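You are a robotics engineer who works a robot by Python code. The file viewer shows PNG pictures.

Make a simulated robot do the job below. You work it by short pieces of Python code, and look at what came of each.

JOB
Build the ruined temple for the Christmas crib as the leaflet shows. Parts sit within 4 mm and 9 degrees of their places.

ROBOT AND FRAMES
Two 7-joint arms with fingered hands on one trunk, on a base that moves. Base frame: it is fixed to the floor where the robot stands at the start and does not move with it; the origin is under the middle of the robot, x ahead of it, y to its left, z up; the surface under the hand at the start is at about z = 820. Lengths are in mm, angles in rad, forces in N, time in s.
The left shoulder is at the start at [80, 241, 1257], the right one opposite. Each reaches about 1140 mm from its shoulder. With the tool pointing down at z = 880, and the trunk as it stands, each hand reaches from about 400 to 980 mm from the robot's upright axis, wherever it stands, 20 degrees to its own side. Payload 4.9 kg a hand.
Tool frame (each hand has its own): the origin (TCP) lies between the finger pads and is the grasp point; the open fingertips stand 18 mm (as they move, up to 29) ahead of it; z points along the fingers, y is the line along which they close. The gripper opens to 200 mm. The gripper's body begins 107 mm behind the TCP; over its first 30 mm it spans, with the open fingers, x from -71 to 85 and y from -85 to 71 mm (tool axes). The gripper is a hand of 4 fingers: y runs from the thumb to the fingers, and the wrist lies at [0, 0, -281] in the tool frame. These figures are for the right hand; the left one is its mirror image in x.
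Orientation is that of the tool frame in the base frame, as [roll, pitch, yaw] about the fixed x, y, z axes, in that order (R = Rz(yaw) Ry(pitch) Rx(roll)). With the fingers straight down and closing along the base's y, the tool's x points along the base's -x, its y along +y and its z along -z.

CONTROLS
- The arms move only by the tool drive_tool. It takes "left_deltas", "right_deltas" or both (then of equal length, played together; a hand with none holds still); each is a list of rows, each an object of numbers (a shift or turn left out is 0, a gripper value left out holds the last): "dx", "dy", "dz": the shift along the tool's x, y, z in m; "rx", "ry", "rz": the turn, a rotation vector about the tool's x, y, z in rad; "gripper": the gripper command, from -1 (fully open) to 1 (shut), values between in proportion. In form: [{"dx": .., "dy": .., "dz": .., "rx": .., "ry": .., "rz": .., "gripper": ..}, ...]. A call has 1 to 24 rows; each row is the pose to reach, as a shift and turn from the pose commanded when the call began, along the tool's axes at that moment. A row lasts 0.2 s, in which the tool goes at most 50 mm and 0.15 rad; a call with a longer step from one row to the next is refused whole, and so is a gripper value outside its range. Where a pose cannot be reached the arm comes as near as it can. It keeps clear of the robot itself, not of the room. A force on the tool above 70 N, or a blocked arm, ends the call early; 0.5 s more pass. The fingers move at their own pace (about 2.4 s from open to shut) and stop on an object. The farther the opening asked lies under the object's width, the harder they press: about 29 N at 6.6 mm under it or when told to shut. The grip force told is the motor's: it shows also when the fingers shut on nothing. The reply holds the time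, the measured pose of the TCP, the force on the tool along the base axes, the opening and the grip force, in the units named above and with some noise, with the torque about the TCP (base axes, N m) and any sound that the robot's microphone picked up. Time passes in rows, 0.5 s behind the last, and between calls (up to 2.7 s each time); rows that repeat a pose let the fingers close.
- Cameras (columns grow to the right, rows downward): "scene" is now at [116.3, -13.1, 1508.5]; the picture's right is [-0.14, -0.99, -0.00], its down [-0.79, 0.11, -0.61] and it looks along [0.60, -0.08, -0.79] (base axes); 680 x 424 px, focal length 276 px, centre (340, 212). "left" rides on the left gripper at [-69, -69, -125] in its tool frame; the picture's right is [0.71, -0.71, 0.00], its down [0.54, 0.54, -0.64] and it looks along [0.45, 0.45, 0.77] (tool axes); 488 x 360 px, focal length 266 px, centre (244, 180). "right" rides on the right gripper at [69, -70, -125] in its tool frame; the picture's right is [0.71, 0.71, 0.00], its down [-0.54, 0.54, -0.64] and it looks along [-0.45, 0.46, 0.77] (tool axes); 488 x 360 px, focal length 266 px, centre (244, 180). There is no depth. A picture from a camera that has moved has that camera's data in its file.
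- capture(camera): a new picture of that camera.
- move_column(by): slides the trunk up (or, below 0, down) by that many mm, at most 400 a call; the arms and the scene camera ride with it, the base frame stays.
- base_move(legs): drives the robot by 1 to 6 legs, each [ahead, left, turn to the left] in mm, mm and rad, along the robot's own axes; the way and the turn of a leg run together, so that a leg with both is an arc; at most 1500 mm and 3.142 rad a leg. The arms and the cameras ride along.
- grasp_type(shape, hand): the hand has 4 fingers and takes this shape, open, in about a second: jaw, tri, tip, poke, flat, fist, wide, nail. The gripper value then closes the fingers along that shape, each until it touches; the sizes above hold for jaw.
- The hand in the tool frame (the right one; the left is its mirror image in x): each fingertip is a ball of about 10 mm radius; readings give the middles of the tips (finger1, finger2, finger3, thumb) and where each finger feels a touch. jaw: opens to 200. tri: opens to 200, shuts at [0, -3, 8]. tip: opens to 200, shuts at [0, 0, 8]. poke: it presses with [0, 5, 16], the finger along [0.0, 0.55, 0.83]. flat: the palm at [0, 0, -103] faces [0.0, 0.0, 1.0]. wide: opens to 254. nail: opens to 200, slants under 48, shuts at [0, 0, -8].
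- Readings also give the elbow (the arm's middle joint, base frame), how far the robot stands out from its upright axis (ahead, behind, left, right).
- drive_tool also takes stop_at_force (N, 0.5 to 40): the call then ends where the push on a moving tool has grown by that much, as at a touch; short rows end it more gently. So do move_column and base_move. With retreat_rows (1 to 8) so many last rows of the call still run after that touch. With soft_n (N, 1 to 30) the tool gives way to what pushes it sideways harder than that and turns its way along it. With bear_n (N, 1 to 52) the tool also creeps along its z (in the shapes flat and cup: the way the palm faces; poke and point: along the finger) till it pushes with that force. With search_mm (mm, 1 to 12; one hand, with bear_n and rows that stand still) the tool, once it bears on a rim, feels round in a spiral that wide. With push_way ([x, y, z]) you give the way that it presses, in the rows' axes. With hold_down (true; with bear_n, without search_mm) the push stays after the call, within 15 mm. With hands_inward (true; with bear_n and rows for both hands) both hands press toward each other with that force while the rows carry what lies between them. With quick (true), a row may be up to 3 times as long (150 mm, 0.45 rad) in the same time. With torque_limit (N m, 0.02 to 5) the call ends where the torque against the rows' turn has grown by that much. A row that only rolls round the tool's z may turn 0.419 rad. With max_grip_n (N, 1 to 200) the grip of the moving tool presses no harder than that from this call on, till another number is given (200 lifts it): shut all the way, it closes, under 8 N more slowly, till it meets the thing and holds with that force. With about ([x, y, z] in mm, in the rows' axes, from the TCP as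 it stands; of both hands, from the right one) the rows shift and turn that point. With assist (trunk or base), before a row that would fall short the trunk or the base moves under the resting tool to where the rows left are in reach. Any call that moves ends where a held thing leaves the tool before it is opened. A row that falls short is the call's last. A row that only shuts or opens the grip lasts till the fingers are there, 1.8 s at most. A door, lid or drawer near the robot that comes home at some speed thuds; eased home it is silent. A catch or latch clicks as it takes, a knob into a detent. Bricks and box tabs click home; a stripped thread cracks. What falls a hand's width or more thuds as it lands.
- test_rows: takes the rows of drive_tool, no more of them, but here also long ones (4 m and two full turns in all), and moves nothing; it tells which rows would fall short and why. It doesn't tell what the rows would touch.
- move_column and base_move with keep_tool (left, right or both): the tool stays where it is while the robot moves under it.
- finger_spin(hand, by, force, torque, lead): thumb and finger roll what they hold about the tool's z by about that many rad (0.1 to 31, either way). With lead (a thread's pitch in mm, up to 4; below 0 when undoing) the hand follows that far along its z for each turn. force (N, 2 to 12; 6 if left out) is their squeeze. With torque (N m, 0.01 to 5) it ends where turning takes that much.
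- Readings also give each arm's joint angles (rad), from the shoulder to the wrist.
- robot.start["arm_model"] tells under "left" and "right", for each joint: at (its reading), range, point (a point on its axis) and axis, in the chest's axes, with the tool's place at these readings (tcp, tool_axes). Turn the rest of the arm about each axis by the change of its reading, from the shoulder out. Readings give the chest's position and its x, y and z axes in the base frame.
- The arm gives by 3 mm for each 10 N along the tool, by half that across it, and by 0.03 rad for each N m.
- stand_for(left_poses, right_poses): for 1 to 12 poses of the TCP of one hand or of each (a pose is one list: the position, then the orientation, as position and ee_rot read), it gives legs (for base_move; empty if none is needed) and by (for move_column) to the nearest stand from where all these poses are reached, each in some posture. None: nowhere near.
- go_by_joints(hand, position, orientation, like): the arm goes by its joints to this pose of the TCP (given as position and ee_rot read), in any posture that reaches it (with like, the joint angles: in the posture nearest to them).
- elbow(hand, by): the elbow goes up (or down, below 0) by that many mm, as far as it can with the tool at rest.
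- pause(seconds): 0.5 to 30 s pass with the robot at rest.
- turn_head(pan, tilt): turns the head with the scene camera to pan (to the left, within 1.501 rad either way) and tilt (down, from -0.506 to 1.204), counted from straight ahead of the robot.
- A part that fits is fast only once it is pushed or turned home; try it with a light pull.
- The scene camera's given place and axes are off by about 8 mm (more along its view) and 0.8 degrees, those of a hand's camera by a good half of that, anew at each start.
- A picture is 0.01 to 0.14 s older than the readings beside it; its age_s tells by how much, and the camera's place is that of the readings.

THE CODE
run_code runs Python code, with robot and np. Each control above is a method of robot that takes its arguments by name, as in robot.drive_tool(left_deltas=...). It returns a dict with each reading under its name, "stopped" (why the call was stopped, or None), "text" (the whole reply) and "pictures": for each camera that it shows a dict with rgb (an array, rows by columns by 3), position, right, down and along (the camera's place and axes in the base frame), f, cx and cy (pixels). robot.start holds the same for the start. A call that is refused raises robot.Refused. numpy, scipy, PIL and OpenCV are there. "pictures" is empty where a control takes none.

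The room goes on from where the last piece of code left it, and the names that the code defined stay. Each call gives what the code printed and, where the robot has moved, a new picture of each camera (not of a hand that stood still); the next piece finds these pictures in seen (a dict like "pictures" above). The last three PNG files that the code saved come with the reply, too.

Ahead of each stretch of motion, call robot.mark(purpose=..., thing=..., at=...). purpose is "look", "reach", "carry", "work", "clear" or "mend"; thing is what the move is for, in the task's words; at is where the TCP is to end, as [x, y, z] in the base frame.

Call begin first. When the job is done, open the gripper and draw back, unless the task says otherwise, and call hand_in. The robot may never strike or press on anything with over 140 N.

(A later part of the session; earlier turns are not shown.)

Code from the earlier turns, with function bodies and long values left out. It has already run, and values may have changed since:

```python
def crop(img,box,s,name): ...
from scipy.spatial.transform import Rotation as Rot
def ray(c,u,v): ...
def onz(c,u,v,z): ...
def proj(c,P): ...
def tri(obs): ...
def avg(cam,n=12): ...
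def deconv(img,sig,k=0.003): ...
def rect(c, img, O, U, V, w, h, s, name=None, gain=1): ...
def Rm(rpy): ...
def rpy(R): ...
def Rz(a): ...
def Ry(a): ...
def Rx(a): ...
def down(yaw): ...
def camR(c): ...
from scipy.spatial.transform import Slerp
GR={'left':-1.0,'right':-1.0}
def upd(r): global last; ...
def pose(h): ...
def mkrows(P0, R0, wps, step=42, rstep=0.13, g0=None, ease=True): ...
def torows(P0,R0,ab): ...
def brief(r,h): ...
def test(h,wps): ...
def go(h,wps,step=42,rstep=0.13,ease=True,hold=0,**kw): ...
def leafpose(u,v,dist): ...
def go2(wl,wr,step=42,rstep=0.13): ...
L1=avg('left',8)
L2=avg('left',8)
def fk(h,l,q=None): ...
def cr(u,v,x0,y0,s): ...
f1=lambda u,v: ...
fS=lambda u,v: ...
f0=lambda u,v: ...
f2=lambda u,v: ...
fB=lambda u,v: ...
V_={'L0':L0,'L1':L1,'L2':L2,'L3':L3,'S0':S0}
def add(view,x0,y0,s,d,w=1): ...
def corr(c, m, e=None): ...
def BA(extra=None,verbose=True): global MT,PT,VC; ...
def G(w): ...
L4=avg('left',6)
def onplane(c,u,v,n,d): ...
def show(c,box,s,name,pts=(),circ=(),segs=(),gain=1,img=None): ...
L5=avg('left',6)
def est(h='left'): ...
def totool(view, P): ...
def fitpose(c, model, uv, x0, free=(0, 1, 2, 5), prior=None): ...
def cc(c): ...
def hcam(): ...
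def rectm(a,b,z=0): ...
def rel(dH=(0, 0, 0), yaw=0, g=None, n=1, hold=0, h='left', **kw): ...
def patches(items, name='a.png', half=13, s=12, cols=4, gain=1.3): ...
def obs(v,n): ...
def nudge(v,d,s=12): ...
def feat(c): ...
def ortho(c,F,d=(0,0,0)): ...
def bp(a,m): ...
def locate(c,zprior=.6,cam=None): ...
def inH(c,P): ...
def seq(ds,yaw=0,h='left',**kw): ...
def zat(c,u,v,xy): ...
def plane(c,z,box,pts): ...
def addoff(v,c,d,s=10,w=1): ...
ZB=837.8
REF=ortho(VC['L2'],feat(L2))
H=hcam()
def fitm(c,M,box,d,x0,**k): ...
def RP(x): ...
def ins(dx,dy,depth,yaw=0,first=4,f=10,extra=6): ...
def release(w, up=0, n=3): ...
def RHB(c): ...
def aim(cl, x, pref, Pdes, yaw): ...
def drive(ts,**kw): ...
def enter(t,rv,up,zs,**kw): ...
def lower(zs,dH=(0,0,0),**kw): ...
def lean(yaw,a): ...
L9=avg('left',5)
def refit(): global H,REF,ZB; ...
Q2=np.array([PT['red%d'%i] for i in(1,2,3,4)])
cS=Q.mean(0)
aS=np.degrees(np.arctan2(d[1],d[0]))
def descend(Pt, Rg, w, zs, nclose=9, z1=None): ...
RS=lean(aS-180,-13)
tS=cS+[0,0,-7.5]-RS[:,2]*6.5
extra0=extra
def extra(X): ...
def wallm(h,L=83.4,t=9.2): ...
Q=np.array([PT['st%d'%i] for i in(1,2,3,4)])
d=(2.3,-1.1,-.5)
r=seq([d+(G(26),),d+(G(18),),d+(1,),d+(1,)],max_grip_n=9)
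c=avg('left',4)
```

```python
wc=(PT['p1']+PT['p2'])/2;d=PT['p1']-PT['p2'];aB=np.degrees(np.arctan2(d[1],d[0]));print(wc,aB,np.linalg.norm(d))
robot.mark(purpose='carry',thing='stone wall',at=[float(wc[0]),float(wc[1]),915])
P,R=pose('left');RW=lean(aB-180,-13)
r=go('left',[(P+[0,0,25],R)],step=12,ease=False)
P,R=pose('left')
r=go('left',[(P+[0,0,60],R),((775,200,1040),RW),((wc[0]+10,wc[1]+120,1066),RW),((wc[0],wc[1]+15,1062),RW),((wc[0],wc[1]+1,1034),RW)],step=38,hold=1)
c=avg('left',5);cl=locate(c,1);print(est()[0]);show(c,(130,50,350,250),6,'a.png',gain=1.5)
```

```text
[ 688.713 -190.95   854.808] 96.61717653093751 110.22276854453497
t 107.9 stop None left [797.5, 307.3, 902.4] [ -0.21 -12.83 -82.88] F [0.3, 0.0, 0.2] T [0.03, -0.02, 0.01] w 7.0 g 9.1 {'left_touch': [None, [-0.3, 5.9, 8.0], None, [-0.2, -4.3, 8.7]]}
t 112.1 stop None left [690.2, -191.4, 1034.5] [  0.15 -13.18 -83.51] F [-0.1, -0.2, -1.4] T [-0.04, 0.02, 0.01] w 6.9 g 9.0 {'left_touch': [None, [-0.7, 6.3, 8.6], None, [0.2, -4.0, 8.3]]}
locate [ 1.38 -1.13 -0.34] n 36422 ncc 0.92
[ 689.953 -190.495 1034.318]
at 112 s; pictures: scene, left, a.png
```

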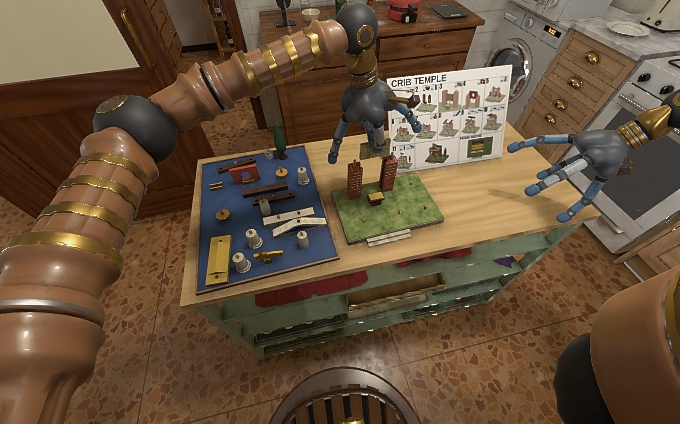

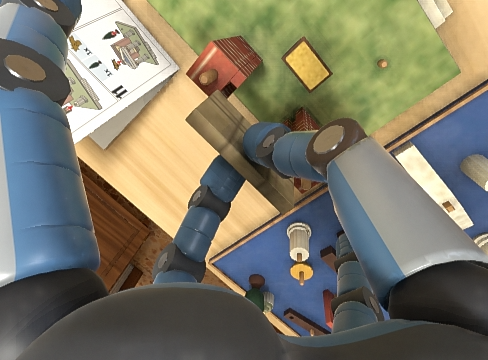

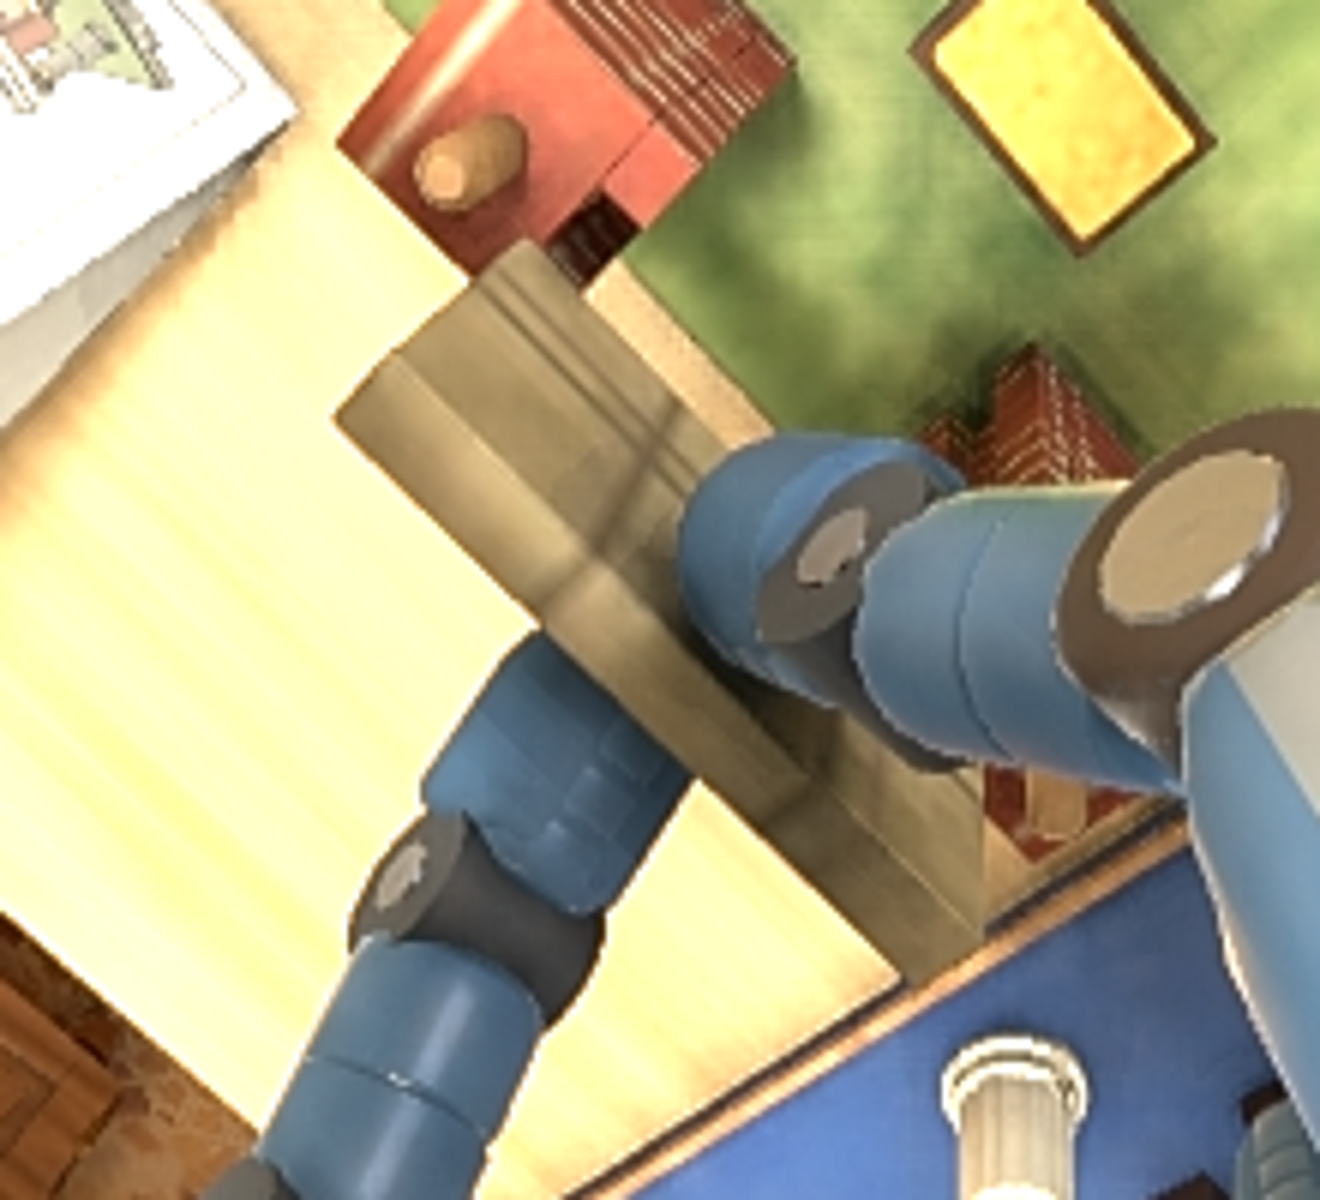

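```python
def toB(P): return (np.asarray(P)-wc*[1,1,0]-[0,0,ZB])@Rz(aB-90)   # temple axes: x to the back, y to the left, z over the base
def frB(p): return np.asarray(p,float)@Rz(aB-90).T+wc*[1,1,0]+[0,0,ZB]
bx=(130,50,6)
print(toB(plane(cl,ZB+122,bx,[(698,165),(644,229),(602,189),(337,147),(1035,865)])),toB(plane(cl,ZB+147,bx,[(441,181)])),toB(plane(cl,ZB,bx,[(797,62),(1033,342)])))
print(toB(plane(cl,ZB+29.5,bx,[(906,50),(1079,257),(1218,145)])),toB(PT['pm']))
W=wallm(46.4)
W=dict(a=(-41.7,-4.6,0),b=(-41.7,4.6,0),c=(41.7,4.6,0),d=(41.7,-4.6,0),ab=(-41.7,-4.6,-46.4),db=(41.7,-4.6,-46.4))
x10=fitm(H,W,(150,70,6),dict(a=(273,187),b=(207,259),c=(803,841),d=(859,787),ab=(398,90),db=(856,588)),[4,0,0,0,13,0],free=range(6))
x=fitm(H,W,bx,dict(a=(392,350),b=(332,418),d=(983,945),ab=(528,237)),[2,-1,0,0,13,0],free=range(6),prior=[5,1,2,2,3,1])
x1=fitm(H,W,(150,70,5),dict(a=(229,192),b=(177,249),c=(667,727),d=(719,688),ab=(337,99)),[2,-1,0,0,13,0],free=range(6),prior=[5,1,2,2,3,1])
```

```text
[[-16.791 -35.393 122.   ]
 [ -6.191 -34.595 122.   ]
 [ -5.653 -41.776 122.   ]
 [ 16.442 -69.262 122.   ]
 [ 15.293  72.419 122.   ]] [[  0.546 -54.513 147.   ]] [[-16.167 -35.121   0.   ]
 [-15.985  36.42    0.   ]]
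[[-35.378 -23.714  29.5  ]
 [-35.724  23.373  29.5  ]
 [-64.276  24.181  29.5  ]] [-50.344   0.038  12.   ]
fit [  -7.01   15.72  -32.51  -47.94 -148.87    8.79] sd [0.17 0.2  0.35 0.29 0.27 0.17] res [  8.6  12.1  10.3   7.2 -10.4  -8.2 -11.2  -7.6 -11.3 -11.   13.5   8.4]
fit [  22.02   -7.09   16.72   21.38  -48.33 -131.1 ] sd [0.39 0.31 0.63 0.5  0.26 0.53] res [ -8.7  22.6  -6.6   0.4  -2.3 -11.6  19.8  -6.6]
fit [   1.98    0.27    3.29  -36.16 -168.97   -1.44] sd [0.18 0.22 0.4  0.27 0.22 0.15] res [ 1.7 -0.4  0.4  0.1  0.3  1.8 -0.8 -1.2 -1.1 -0.3]
at 112 s; pictures: none, as the robot has not moved
```

```python
def wallm(h,L=83.4,t=9.2): return dict(a=(L/2,-t/2,0),b=(L/2,t/2,0),c=(-L/2,t/2,0),d=(-L/2,-t/2,0),ab=(L/2,-t/2,-h),db=(-L/2,-t/2,-h))
W=wallm(46.4)
x10=fitm(H,W,(150,70,6),dict(a=(273,187),b=(207,259),c=(803,841),d=(859,787),ab=(398,90),db=(856,588)),[4,0,0,0,13,0],free=range(6))
x1=fitm(H,W,(150,70,5),dict(a=(229,192),b=(177,249),c=(667,727),d=(719,688),ab=(337,99)),[2,0,0,0,13,0],free=range(6),prior=[5,1,2,2,3,1])
x=fitm(H,W,bx,dict(a=(392,350),b=(332,418),d=(983,945),ab=(528,237)),[2,0,0,0,13,0],free=range(6),prior=[5,1,2,2,3,1])
def toBH(cl,pH): return toB(cl['position']+(np.asarray(pH)-H['position'])@RHB(cl))
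print([toBH(cl,x[:3]+RP(x)@p).round(1) for p in[(41.7,0,-51),(-41.7,0,-51),(41.7,0,0),(-41.7,0,0)]])
```

```text
fit [ 4.57 -1.35  0.58  0.8  12.45 -0.2 ] sd [0.15 0.19 0.35 0.28 0.26 0.18] res [-0.1  0.3  0.4 -0.4 -1.2 -0.8  0.9  0.8 -0.6  0.1  0.5  0. ]
fit [ 2.24  0.79  2.48 -0.63 12.8   0.01] sd [0.16 0.19 0.34 0.36 0.34 0.23] res [-0.1  0.2  0.1 -0.3 -0.4 -0.4  0.5  0.3 -0.   0.1]
fit [ 2.25  1.13  1.76 -1.46 13.15  0.27] sd [0.17 0.23 0.43 0.37 0.34 0.27] res [ 0.   0.2  0.  -0.3  0.1 -0.  -0.1  0. ]
[array([  2.1, -43.4, 142.1]), array([  1.8,  40. , 142.1]), array([  3.4, -43.4, 193.1]), array([  3.1,  40. , 193.1])]
at 112 s; pictures: none, as the robot has not moved
```

```python
x=(x+x1)/2
t,rv,up=aim(cl,x,(0,0,-51),frB((-.3,.5,122)),aB-180)
robot.mark(purpose='work',thing='stone wall into the grooves',at=[float(wc[0]),float(wc[1]),915])
r=enter(t,rv,up,[12,6,3,0,-3,-6,-8,-8,-8])
c=avg('left',4);cl=locate(c,1);print(est()[0]);show(c,(130,50,350,250),5,'a.png',gain=1.5)
print([toBH(cl,x[:3]+RP(x)@p).round(1) for p in[(41.7,0,-51),(-41.7,0,-51),(41.7,0,0),(-41.7,0,0)]])
```

```text
shift [ -6.72  -3.36 -19.47] turn [ 0.97  0.17 -0.32]
t 113.9 stop None left [688.2, -191.3, 1005.3] [  1.12 -12.83 -83.57] F [-0.1, 0.4, 3.8] T [-0.01, 0.01, 0.03] w 6.9 g 8.9 {'left_mean force': [-0.2, 0.36, 3.91], 'left_touch': [None, [-0.3, 6.6, 6.7], None, [-0.6, -4.3, 6.6]], 'right_mean force': [0.43, -0.07, -0.05]}
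locate [ 1.39  0.66 -0.08] n 34526 ncc 0.91
[ 687.414 -191.068 1005.919]
[array([  0.9, -42.5, 115.3]), array([  0.7,  40.9, 115.5]), array([  0.7, -42.6, 166.3]), array([  0.5,  40.8, 166.5])]
at 114 s; pictures: scene, left, a.png
```

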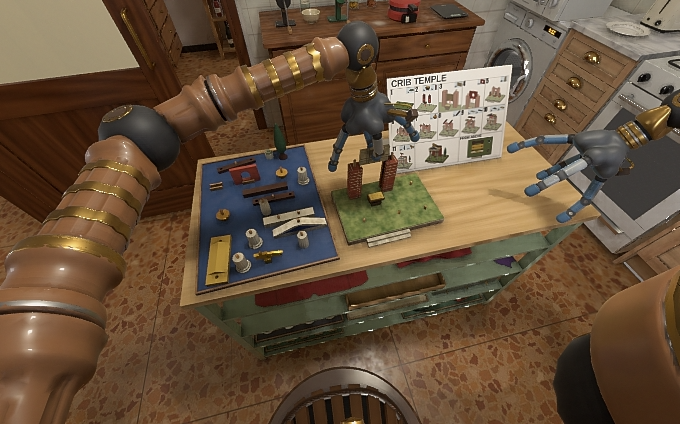

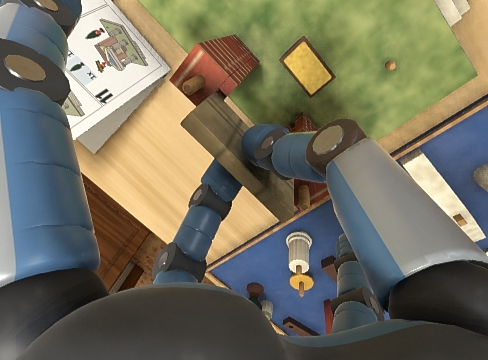

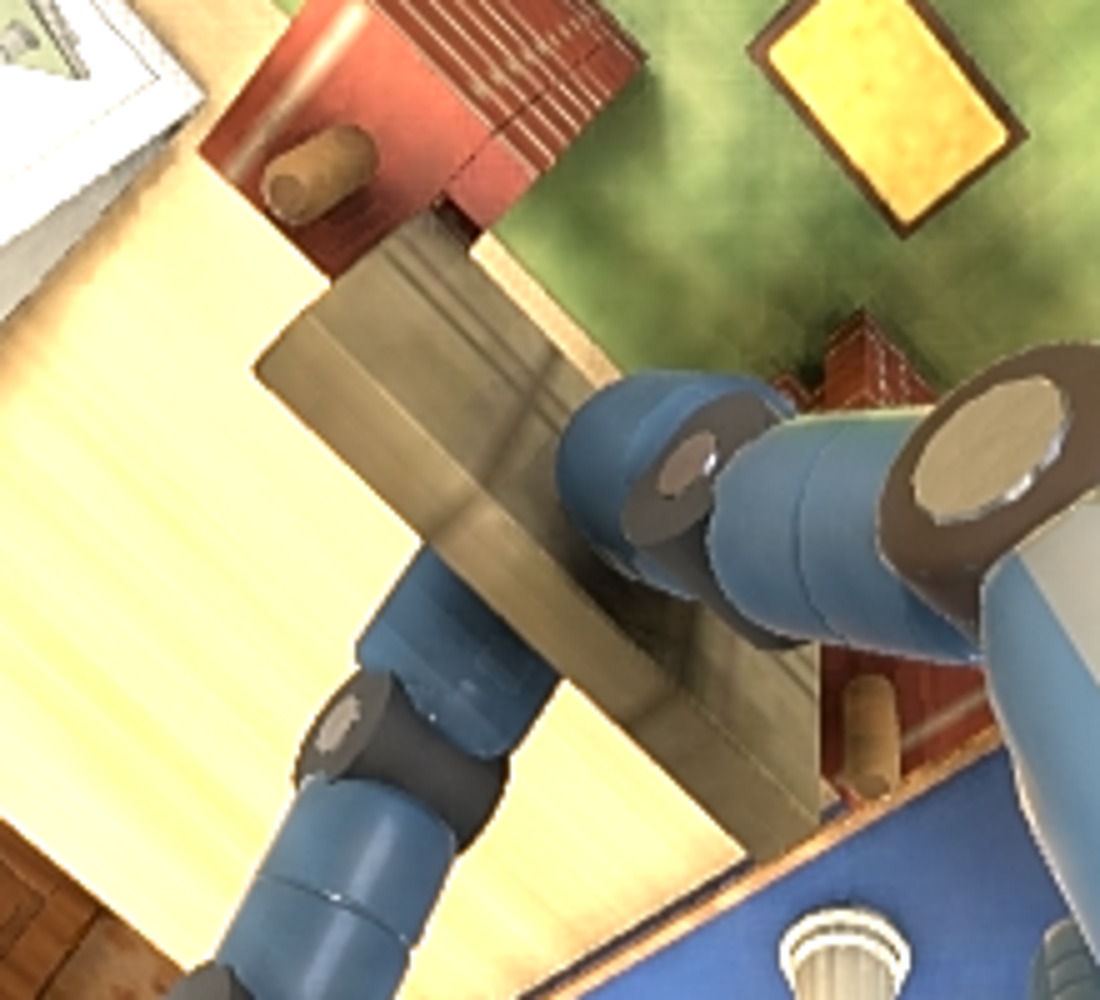

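```python
bx=(130,50,5)
x2=fitm(H,W,bx,dict(a=(306,309),b=(252,371),d=(819,832),ab=(431,208)),[2,1,8,-1,13,0],free=range(6),prior=[5,.5,5,2,3,.7])
print([toBH(cl,x2[:3]+RP(x2)@p).round(1) for p in[(41.7,0,-51),(-41.7,0,-51),(41.7,0,0),(-41.7,0,0)]])
print(toB(plane(cl,ZB+122,bx,[(536,177),(485,231),(445,193),(200,152),(431,208)])),toB(plane(cl,ZB+147,bx,[(285,193),(871,787)])))
show(c,(195,70,245,120),16,'a.png',gain=1.8)
```

```text
fit [ 4.09  0.91 10.17 -2.   13.45 -0.19] sd [0.16 0.21 0.38 0.36 0.33 0.26] res [-0.2  0.6  0.2 -0.6  0.1  0.  -0.1  0.1]
[array([ -0.4, -42.1, 123.2]), array([ -0.1,  41.3, 124.1]), array([  0.3, -42.6, 174.2]), array([  0.5,  40.8, 175.1])]
[[-16.571 -35.252 122.   ]
 [ -6.216 -35.057 122.   ]
 [ -5.748 -42.314 122.   ]
 [ 16.1   -69.644 122.   ]
 [ -2.811 -42.298 122.   ]] [[  0.094 -54.861 147.   ]
 [ -0.521  55.796 147.   ]]
at 114 s; pictures: a.png
```

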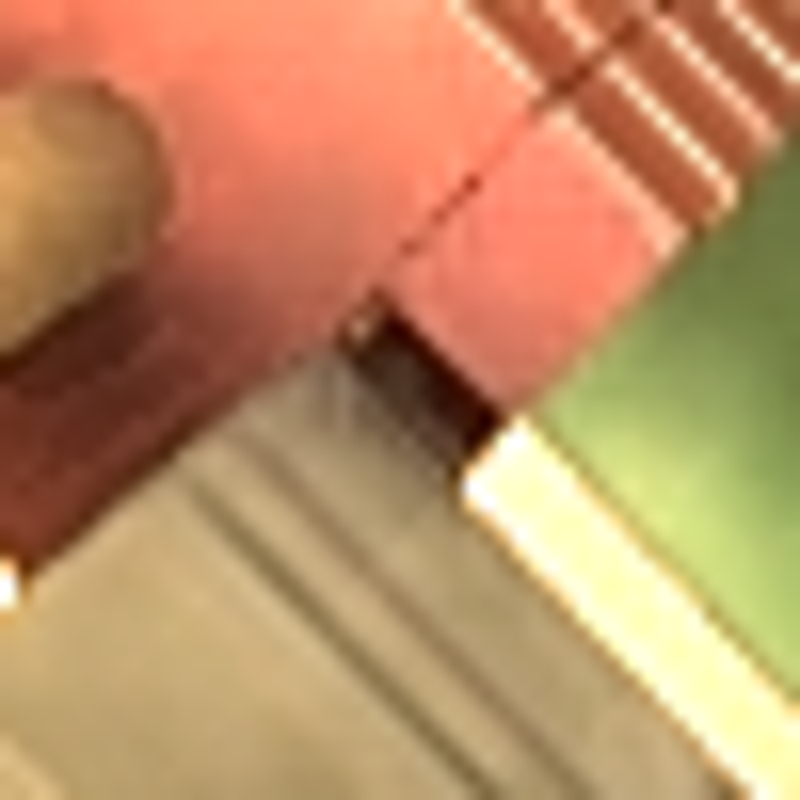

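```python
cs_=avg('scene',6);cr_=avg('right',10)
u=proj(cs_,frB((0,0,125)));ur=proj(cr_,frB((0,0,125)))
patches([('scene',cs_['img'],*u),('right',deconv(cr_['img'],.9)[::-1,::-1],488-ur[0],360-ur[1])],half=28,s=11,cols=2,gain=1.6,name='a.png')
patches([('L4',L4['img'],326,40),('L5',L5['img'],329,50),('L5',L5['img'],283,128),('L10',V_['L10']['img'],214,90),('L10',V_['L10']['img'],290,170),('L5red',L5['img'],275,150),('L9red',L9['img'],220,58),('L1red',L1['img'],186,192)],half=13,s=13,cols=4,gain=0,name='b.png')
```

```text
at 114 s; pictures: a.png, b.png
```

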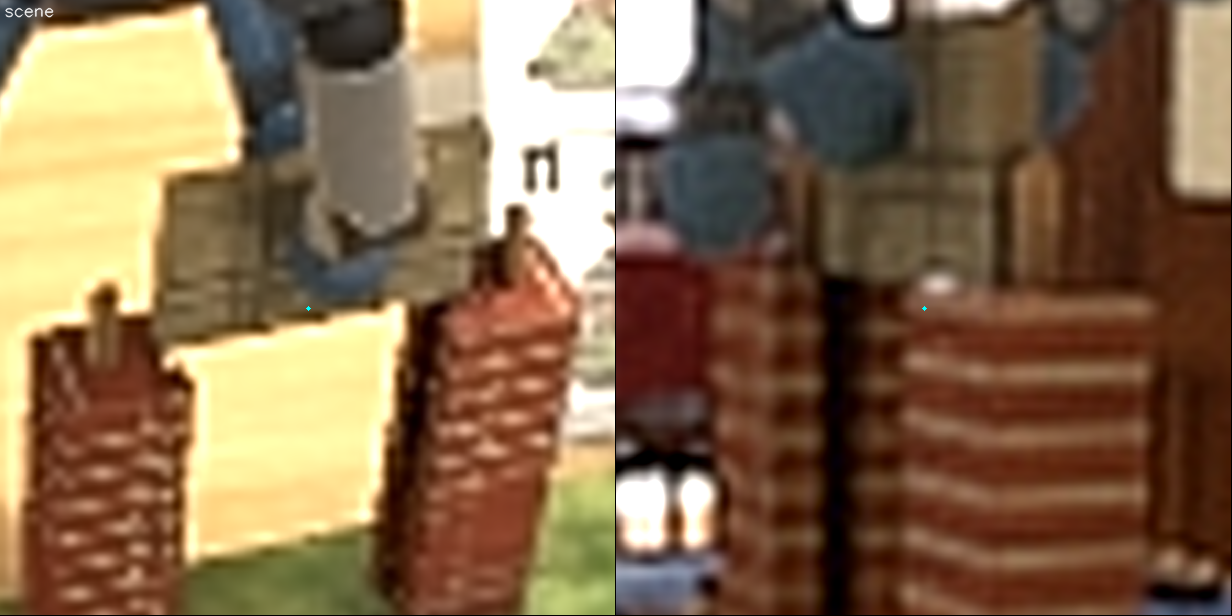

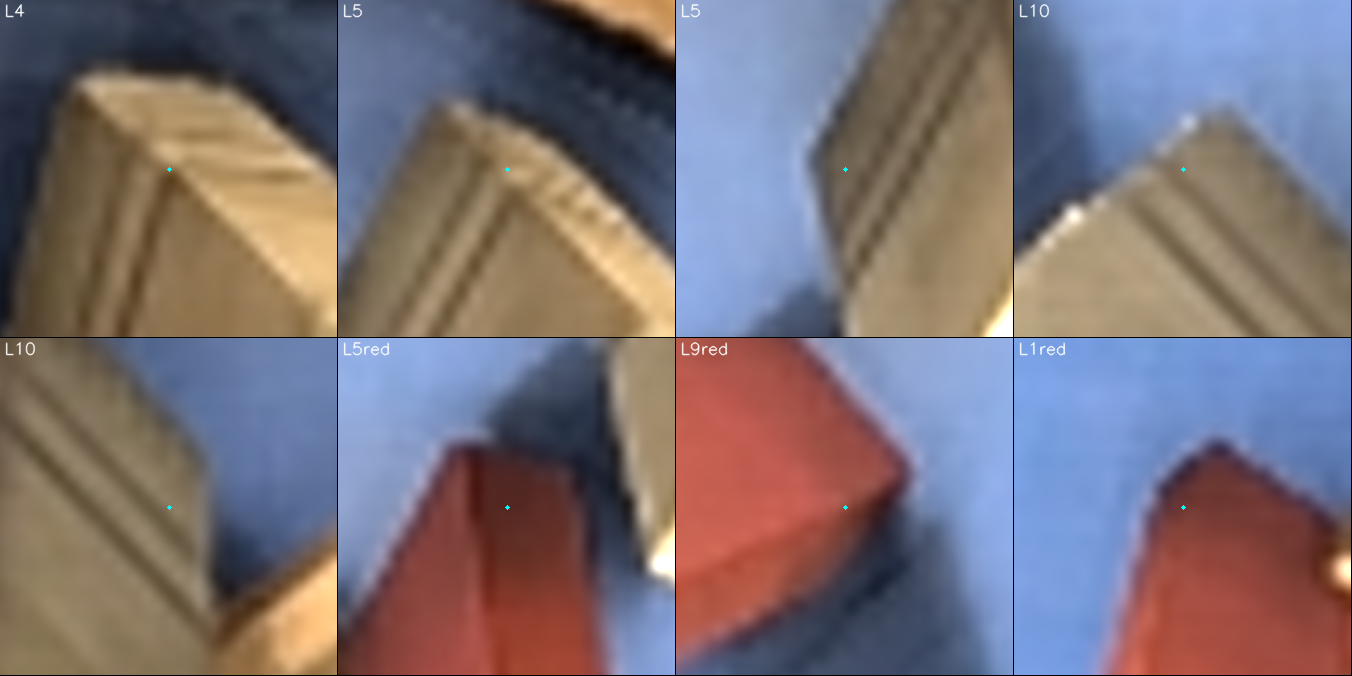

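```python
W=wallm(52)
x2=fitm(H,W,bx,dict(a=(306,309),b=(252,371),d=(819,832),ab=(431,208)),[2,1,8,-1,13,0],free=range(6),prior=[5,.5,5,2,3,.7])
print([toBH(cl,x2[:3]+RP(x2)@p).round(1) for p in[(41.7,0,-52),(-41.7,0,-52),(41.7,0,0),(-41.7,0,0)]])
x=x2
t,rv,up=aim(cl,x,(0,0,-52),frB((-.5,.35,122)),aB-180)
r=drive([(up*4,(0,0,0))]+[(t+up*z,rv) for z in(4.5,3.5,1,-2,-4,-4,-4)])
c=avg('left',4);cl=locate(c,1);print(est()[0]);show(c,(130,50,350,250),5,'a.png',gain=1.5)
print([toBH(cl,x[:3]+RP(x)@p).round(1) for p in[(41.7,0,-52),(-41.7,0,-52),(41.7,0,0),(-41.7,0,0)]])
```

```text
fit [ 4.13  0.85 10.4   0.35 13.22 -0.35] sd [0.16 0.21 0.38 0.32 0.29 0.24] res [-0.1  0.5 -0.  -0.5  0.  -0.1  0.   0. ]
[array([  1.6, -42.3, 122.6]), array([  2.1,  41.1, 123.2]), array([  0.1, -42.6, 174.6]), array([  0.6,  40.8, 175.2])]
shift [-1.36 -1.2  -0.55] turn [-1.53 -0.38  0.7 ]
t 115.6 stop None left [686.3, -188.4, 998.9] [ -0.78 -13.18 -82.71] F [0.8, -0.2, -0.4] T [-0.01, 0.01, -0.03] w 6.5 g 8.7 {'left_mean force': [0.13, -0.13, 0.88], 'left_touch': [None, [0.1, 5.4, 6.5], None, [-0.3, -4.8, 7.1]], 'right_mean force': [0.05, 0.11, 0.03]}
locate [ 0.52 -0.64 -0.26] n 35405 ncc 0.91
[ 685.885 -188.1    999.58 ]
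[array([ -1.3, -40.5, 116.3]), array([ -1.6,  42.9, 116.4]), array([ -1.1, -40.5, 168.3]), array([ -1.3,  42.9, 168.4])]
at 116 s; pictures: scene, left, a.png
```

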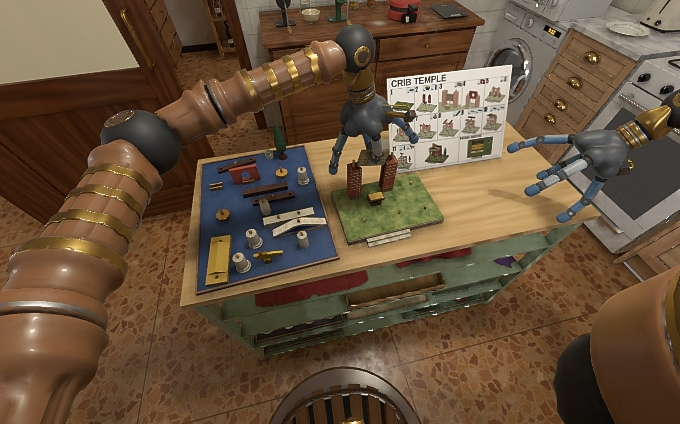

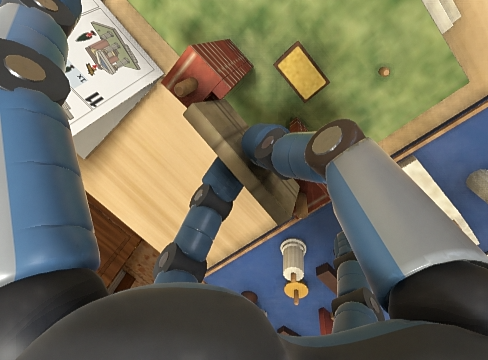

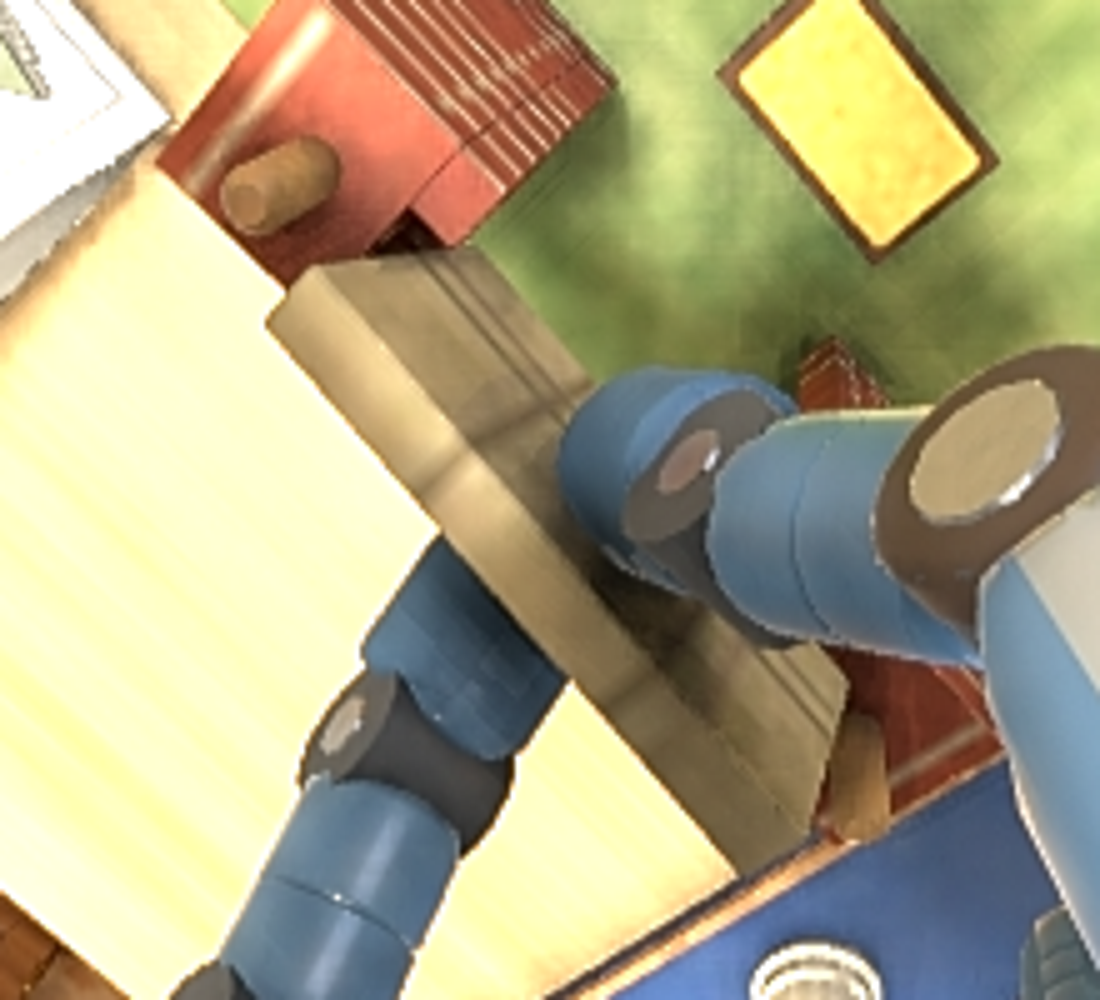

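```python
x=fitm(H,W,bx,dict(a=(318,264),b=(264,323),d=(800,840),ab=(478,246),db=(849,685)),[2,1,8,0,25,0],free=range(6),prior=[5,.5,5,2,20,.7])
print([toBH(cl,x[:3]+RP(x)@p).round(1) for p in[(41.7,0,-52),(-41.7,0,-52),(41.7,0,0),(-41.7,0,0)]])
print(toB(plane(cl,ZB+122,bx,[(506,190),(451,246),(409,208),(156,162)])),toB(plane(cl,ZB+147,bx,[(243,208),(858,833)])),toB(plane(cl,ZB,bx,[(616,83),(836,336)])))
```

```text
fit [ 7.78  0.16  8.57  2.32 25.79  0.8 ] sd [0.17 0.19 0.33 0.27 0.25 0.2 ] res [-0.4  0.3  0.1 -0.2  0.1  0.   0.6  0.  -0.6 -0.2]
[array([ -0. , -32.1, 107.6]), array([ -1.6,  49.2, 125.8]), array([ -1.1, -43.5, 158.3]), array([ -2.7,  37.9, 176.5])]
[[-16.956 -35.185 122.   ]
 [ -6.247 -35.135 122.   ]
 [ -5.562 -42.381 122.   ]
 [ 16.153 -69.979 122.   ]] [[  0.653 -54.567 147.   ]
 [ -0.1    58.805 147.   ]] [[-15.587 -35.307   0.   ]
 [-16.43   36.844   0.   ]]
at 116 s; pictures: none, as the robot has not moved
```

```python
robot.mark(purpose='mend',thing='stone wall',at=[float(wc[0]),float(wc[1]),1010])
t,rv,up=aim(cl,x,(0,0,-52),frB((-.4,.35,122)),aB-180)
r=drive([(up*8,(0,0,0)),(up*17,rv*.1),(t*.5+up*14,rv*.5),(t+up*8,rv),(t+up*6,rv),(t+up*4,rv),(t+up*4,rv)],max_grip_n=24)
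c=avg('left',4);cl=locate(c,1);print(est()[0]);show(c,(150,50,350,250),6,'a.png',gain=1.5)
print([toBH(cl,x[:3]+RP(x)@p).round(1) for p in[(41.7,0,-52),(-41.7,0,-52),(41.7,0,0),(-41.7,0,0)]])
```

```text
shift [0.48 1.26 5.68] turn [ -1.64 -12.6   -0.71]
t 117.3 stop None left [687.8, -188.5, 1009.0] [ -2.38 -25.73 -83.11] F [0.5, -0.7, -0.2] T [-0.01, -0.02, 0.0] w 7.2 g 23.4 {'left_touch': [None, [-0.3, 5.3, 6.0], None, [0.2, -5.3, 5.4]]}
locate [ 0.97 -1.42  0.84] n 41559 ncc 0.95
[ 687.239 -187.75  1008.176]
[array([ -0.3, -42.1, 124.4]), array([ -0.1,  41.3, 124.6]), array([ -0.2, -42.2, 176.4]), array([ -0. ,  41.2, 176.6])]
at 117 s; pictures: scene, left, a.png
```

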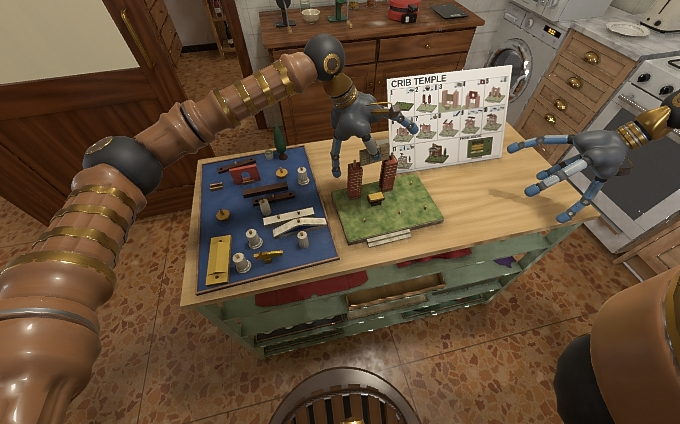

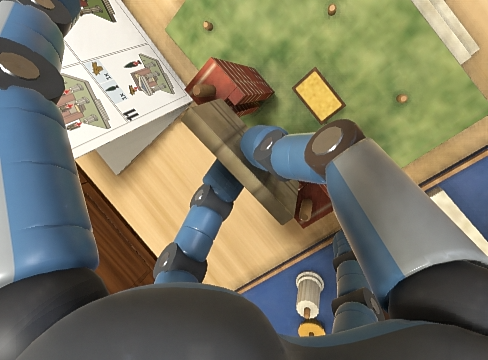

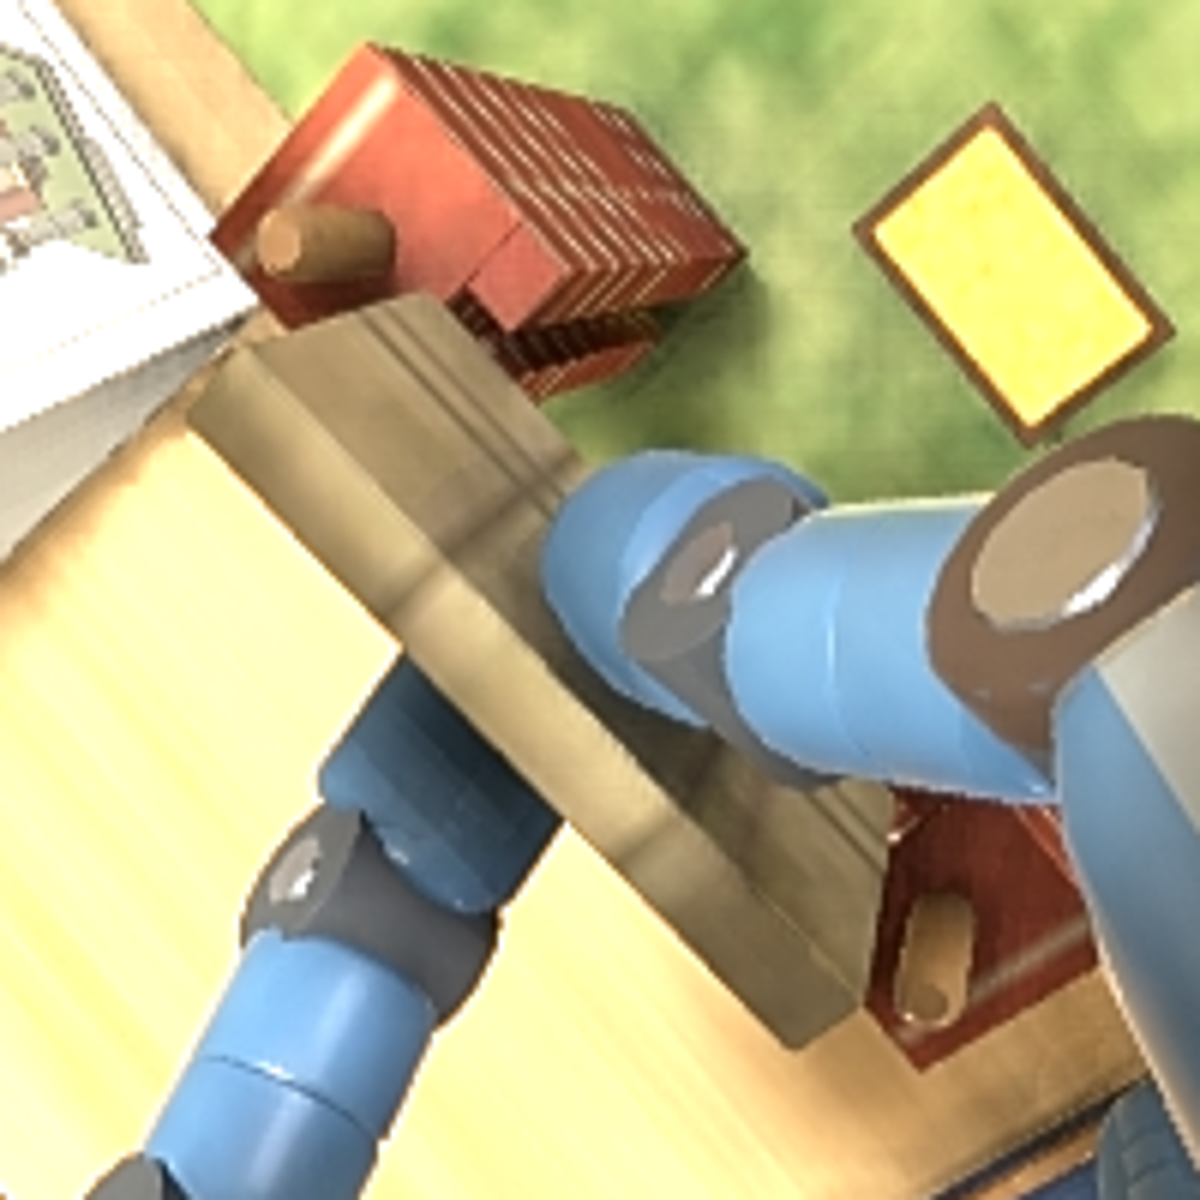

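```python
bx=(150,50,6)
x=fitm(H,W,bx,dict(a=(250,347),b=(185,420),c=(792,1052),d=(860,1005),ab=(428,293),db=(892,788)),[7,0,9,0,22,0],free=range(6),prior=[5,.5,5,3,20,1])
print([toBH(cl,x[:3]+RP(x)@p).round(1) for p in[(41.7,0,-52),(-41.7,0,-52),(41.7,0,0),(-41.7,0,0)]])
print(toB(plane(cl,ZB+122,bx,[(568,274),(510,331),(467,291),(211,240),(368,41),(921,1072)])),toB(plane(cl,ZB+147,bx,[(277,245),(931,1001)])),toB(plane(cl,ZB,bx,[(749,255)])))
show(c,(200,80,260,130),14,'a.png',gain=1.6);show(c,(275,160,335,235),12,'b.png',gain=2.6)
```

```text
fit [ 5.92  0.45  9.46  2.52 20.99  2.06] sd [0.16 0.16 0.27 0.25 0.24 0.19] res [-0.4  0.4  0.3 -0.1 -0.2 -0.1  0.5 -0.4  0.1 -0.7 -0.2  0.8]
[array([  0.8, -44.2, 128. ]), array([ -1.1,  38.9, 121.3]), array([  1.1, -40. , 179.8]), array([ -0.7,  43.1, 173.2])]
[[-16.325 -35.033 122.   ]
 [ -6.388 -35.076 122.   ]
 [ -5.472 -42.155 122.   ]
 [ 15.819 -69.509 122.   ]
 [-15.75  -70.818 122.   ]
 [ 15.328  71.365 122.   ]] [[  0.186 -54.901 147.   ]
 [ -1.216  55.416 147.   ]] [[-16.153 -35.151   0.   ]]
at 117 s; pictures: a.png, b.png
```

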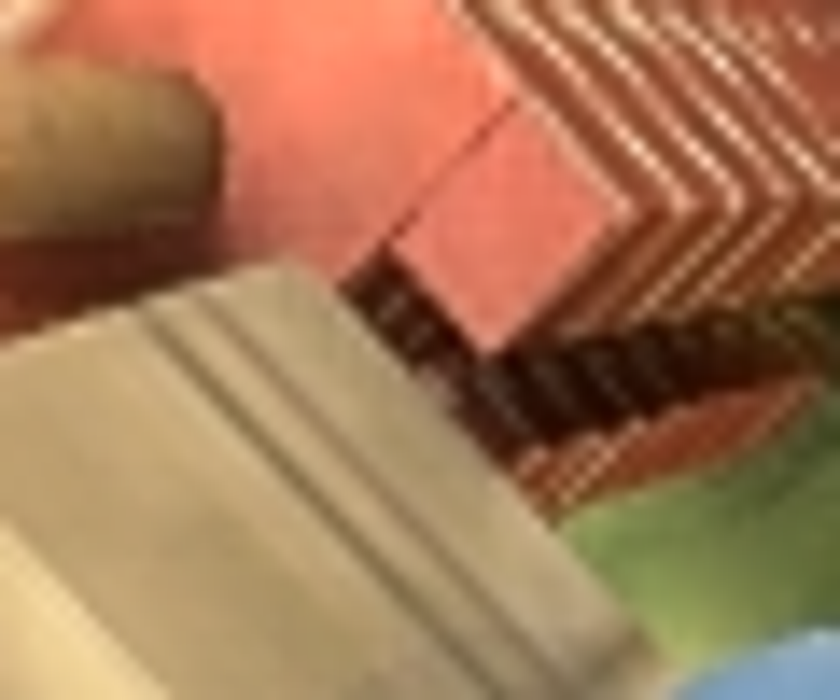

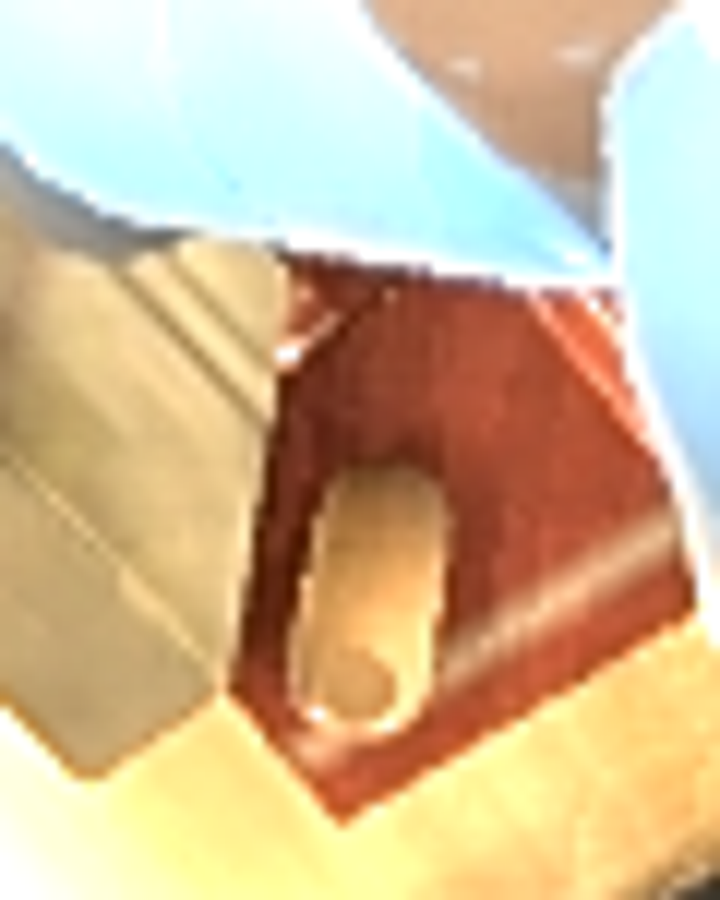

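```python
robot.mark(purpose='work',thing='stone wall into the grooves',at=[float(wc[0]),float(wc[1]),920])
GT=frB((-.35,.33,122));GY_=aB-180+.3
t,rv,up=aim(cl,x,(0,0,-52),GT,GY_)
r=drive([(t*.5+up*3,rv*.6),(t+up*4,rv),(t+up*2.5,rv),(t+up*2.5,rv)])
c0=c;c=avg('left',4);cl=locate(c,1)
def wallnow(h=52): print([toBH(cl,x[:3]+RP(x)@p).round(1) for p in[(41.7,0,-h),(-41.7,0,-h),(41.7,0,0),(-41.7,0,0)]])
wallnow()
def wire(x,M,loops): return [proj(H,np.array([M[k] for k in l])@RP(x).T+x[:3]) for l in loops]
WL=[('a','b','c','d','a','ab','db','d')]
show(c,(170,60,330,240),6,'a.png',gain=1.5,segs=wire(x,W,WL))
```

```text
shift [-0.77 -0.36 -2.29] turn [-0.02  4.63 -0.85]
t 118.3 stop None left [687.7, -188.3, 1008.1] [ -1.81 -21.08 -84.37] F [-0.3, 0.5, 0.0] T [0.02, 0.0, 0.01] w 7.2 g 24.0 {'left_touch': [None, [0.2, 5.7, 6.4], None, [0.7, -5.0, 6.5]]}
locate [ 0.73 -1.17 -0.82] n 40543 ncc 0.93
[array([ -0.6, -41.5, 124.8]), array([ -1.2,  41.9, 124.9]), array([ -0.7, -41.6, 176.8]), array([ -1.2,  41.8, 176.9])]
at 118 s; pictures: scene, left, a.png
```

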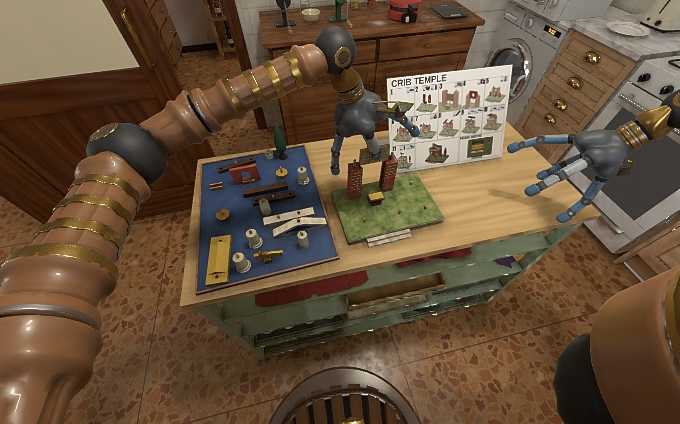

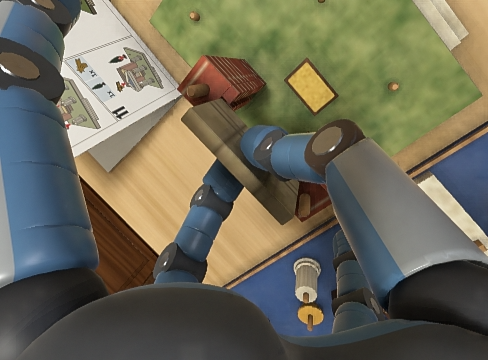

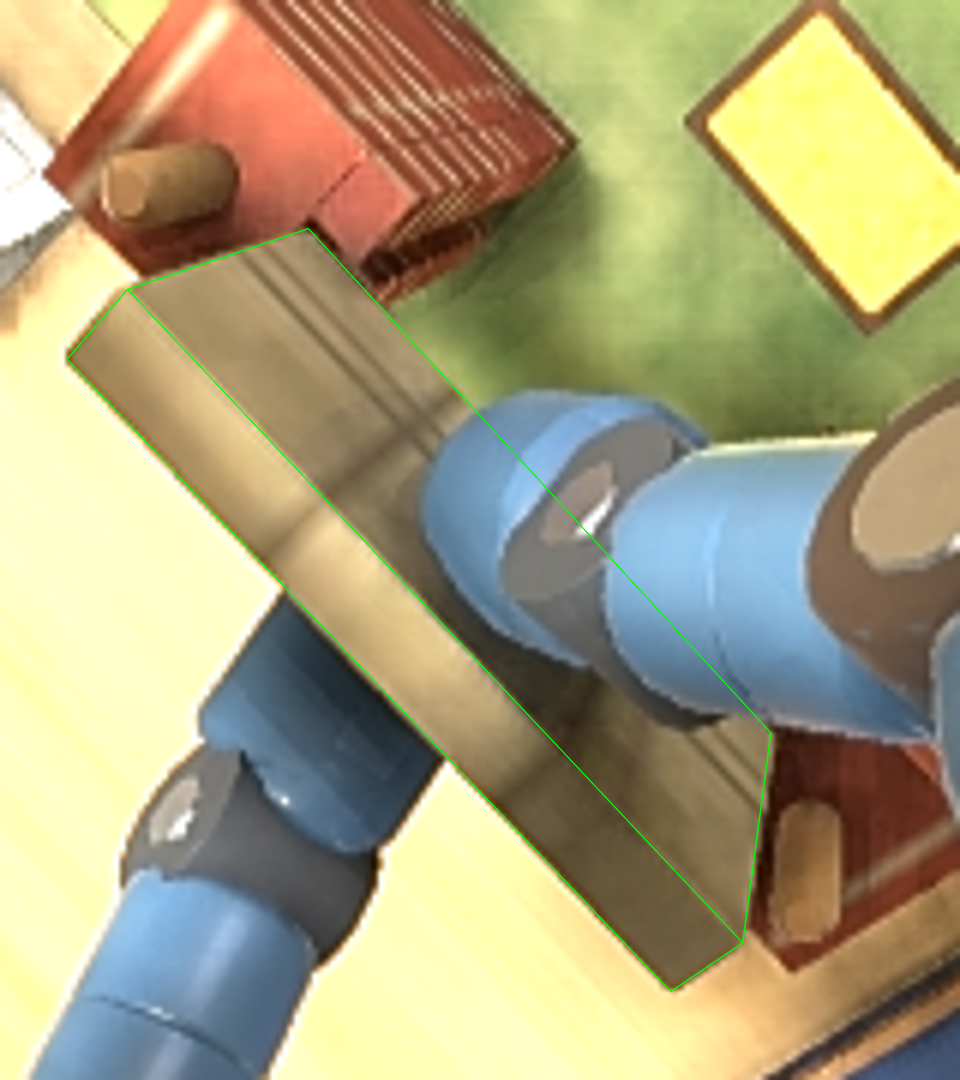

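```python
t,rv,up=aim(cl,x,(0,0,-52),GT,GY_)
r=enter(t,rv*0,up,[2,1,-1,-2.5,-4,-4,-4])
c=avg('left',4);cl=locate(c,1);wallnow()
show(c,(170,60,330,240),5,'a.png',gain=1.5,segs=wire(x,W,WL))
```

```text
shift [-1.24  0.68 -2.56] turn [-0.06 -0.09 -0.08]
t 119.8 stop None left [688.2, -186.6, 1001.9] [ -1.98 -20.97 -84.37] F [0.0, 0.0, -0.3] T [0.02, 0.01, 0.04] w 7.2 g 23.8 {'left_mean force': [-0.02, -0.64, -0.03], 'left_touch': [None, [0.2, 4.9, 6.0], None, [-0.2, -5.0, 6.3]], 'right_mean force': [0.07, 0.21, -0.57]}
locate [-0.48 -0.73 -1.12] n 39739 ncc 0.93
[array([  0.8, -41.1, 117.7]), array([  0.3,  42.3, 117.8]), array([  0.8, -41.2, 169.7]), array([  0.3,  42.2, 169.8])]
at 120 s; pictures: scene, left, a.png
```

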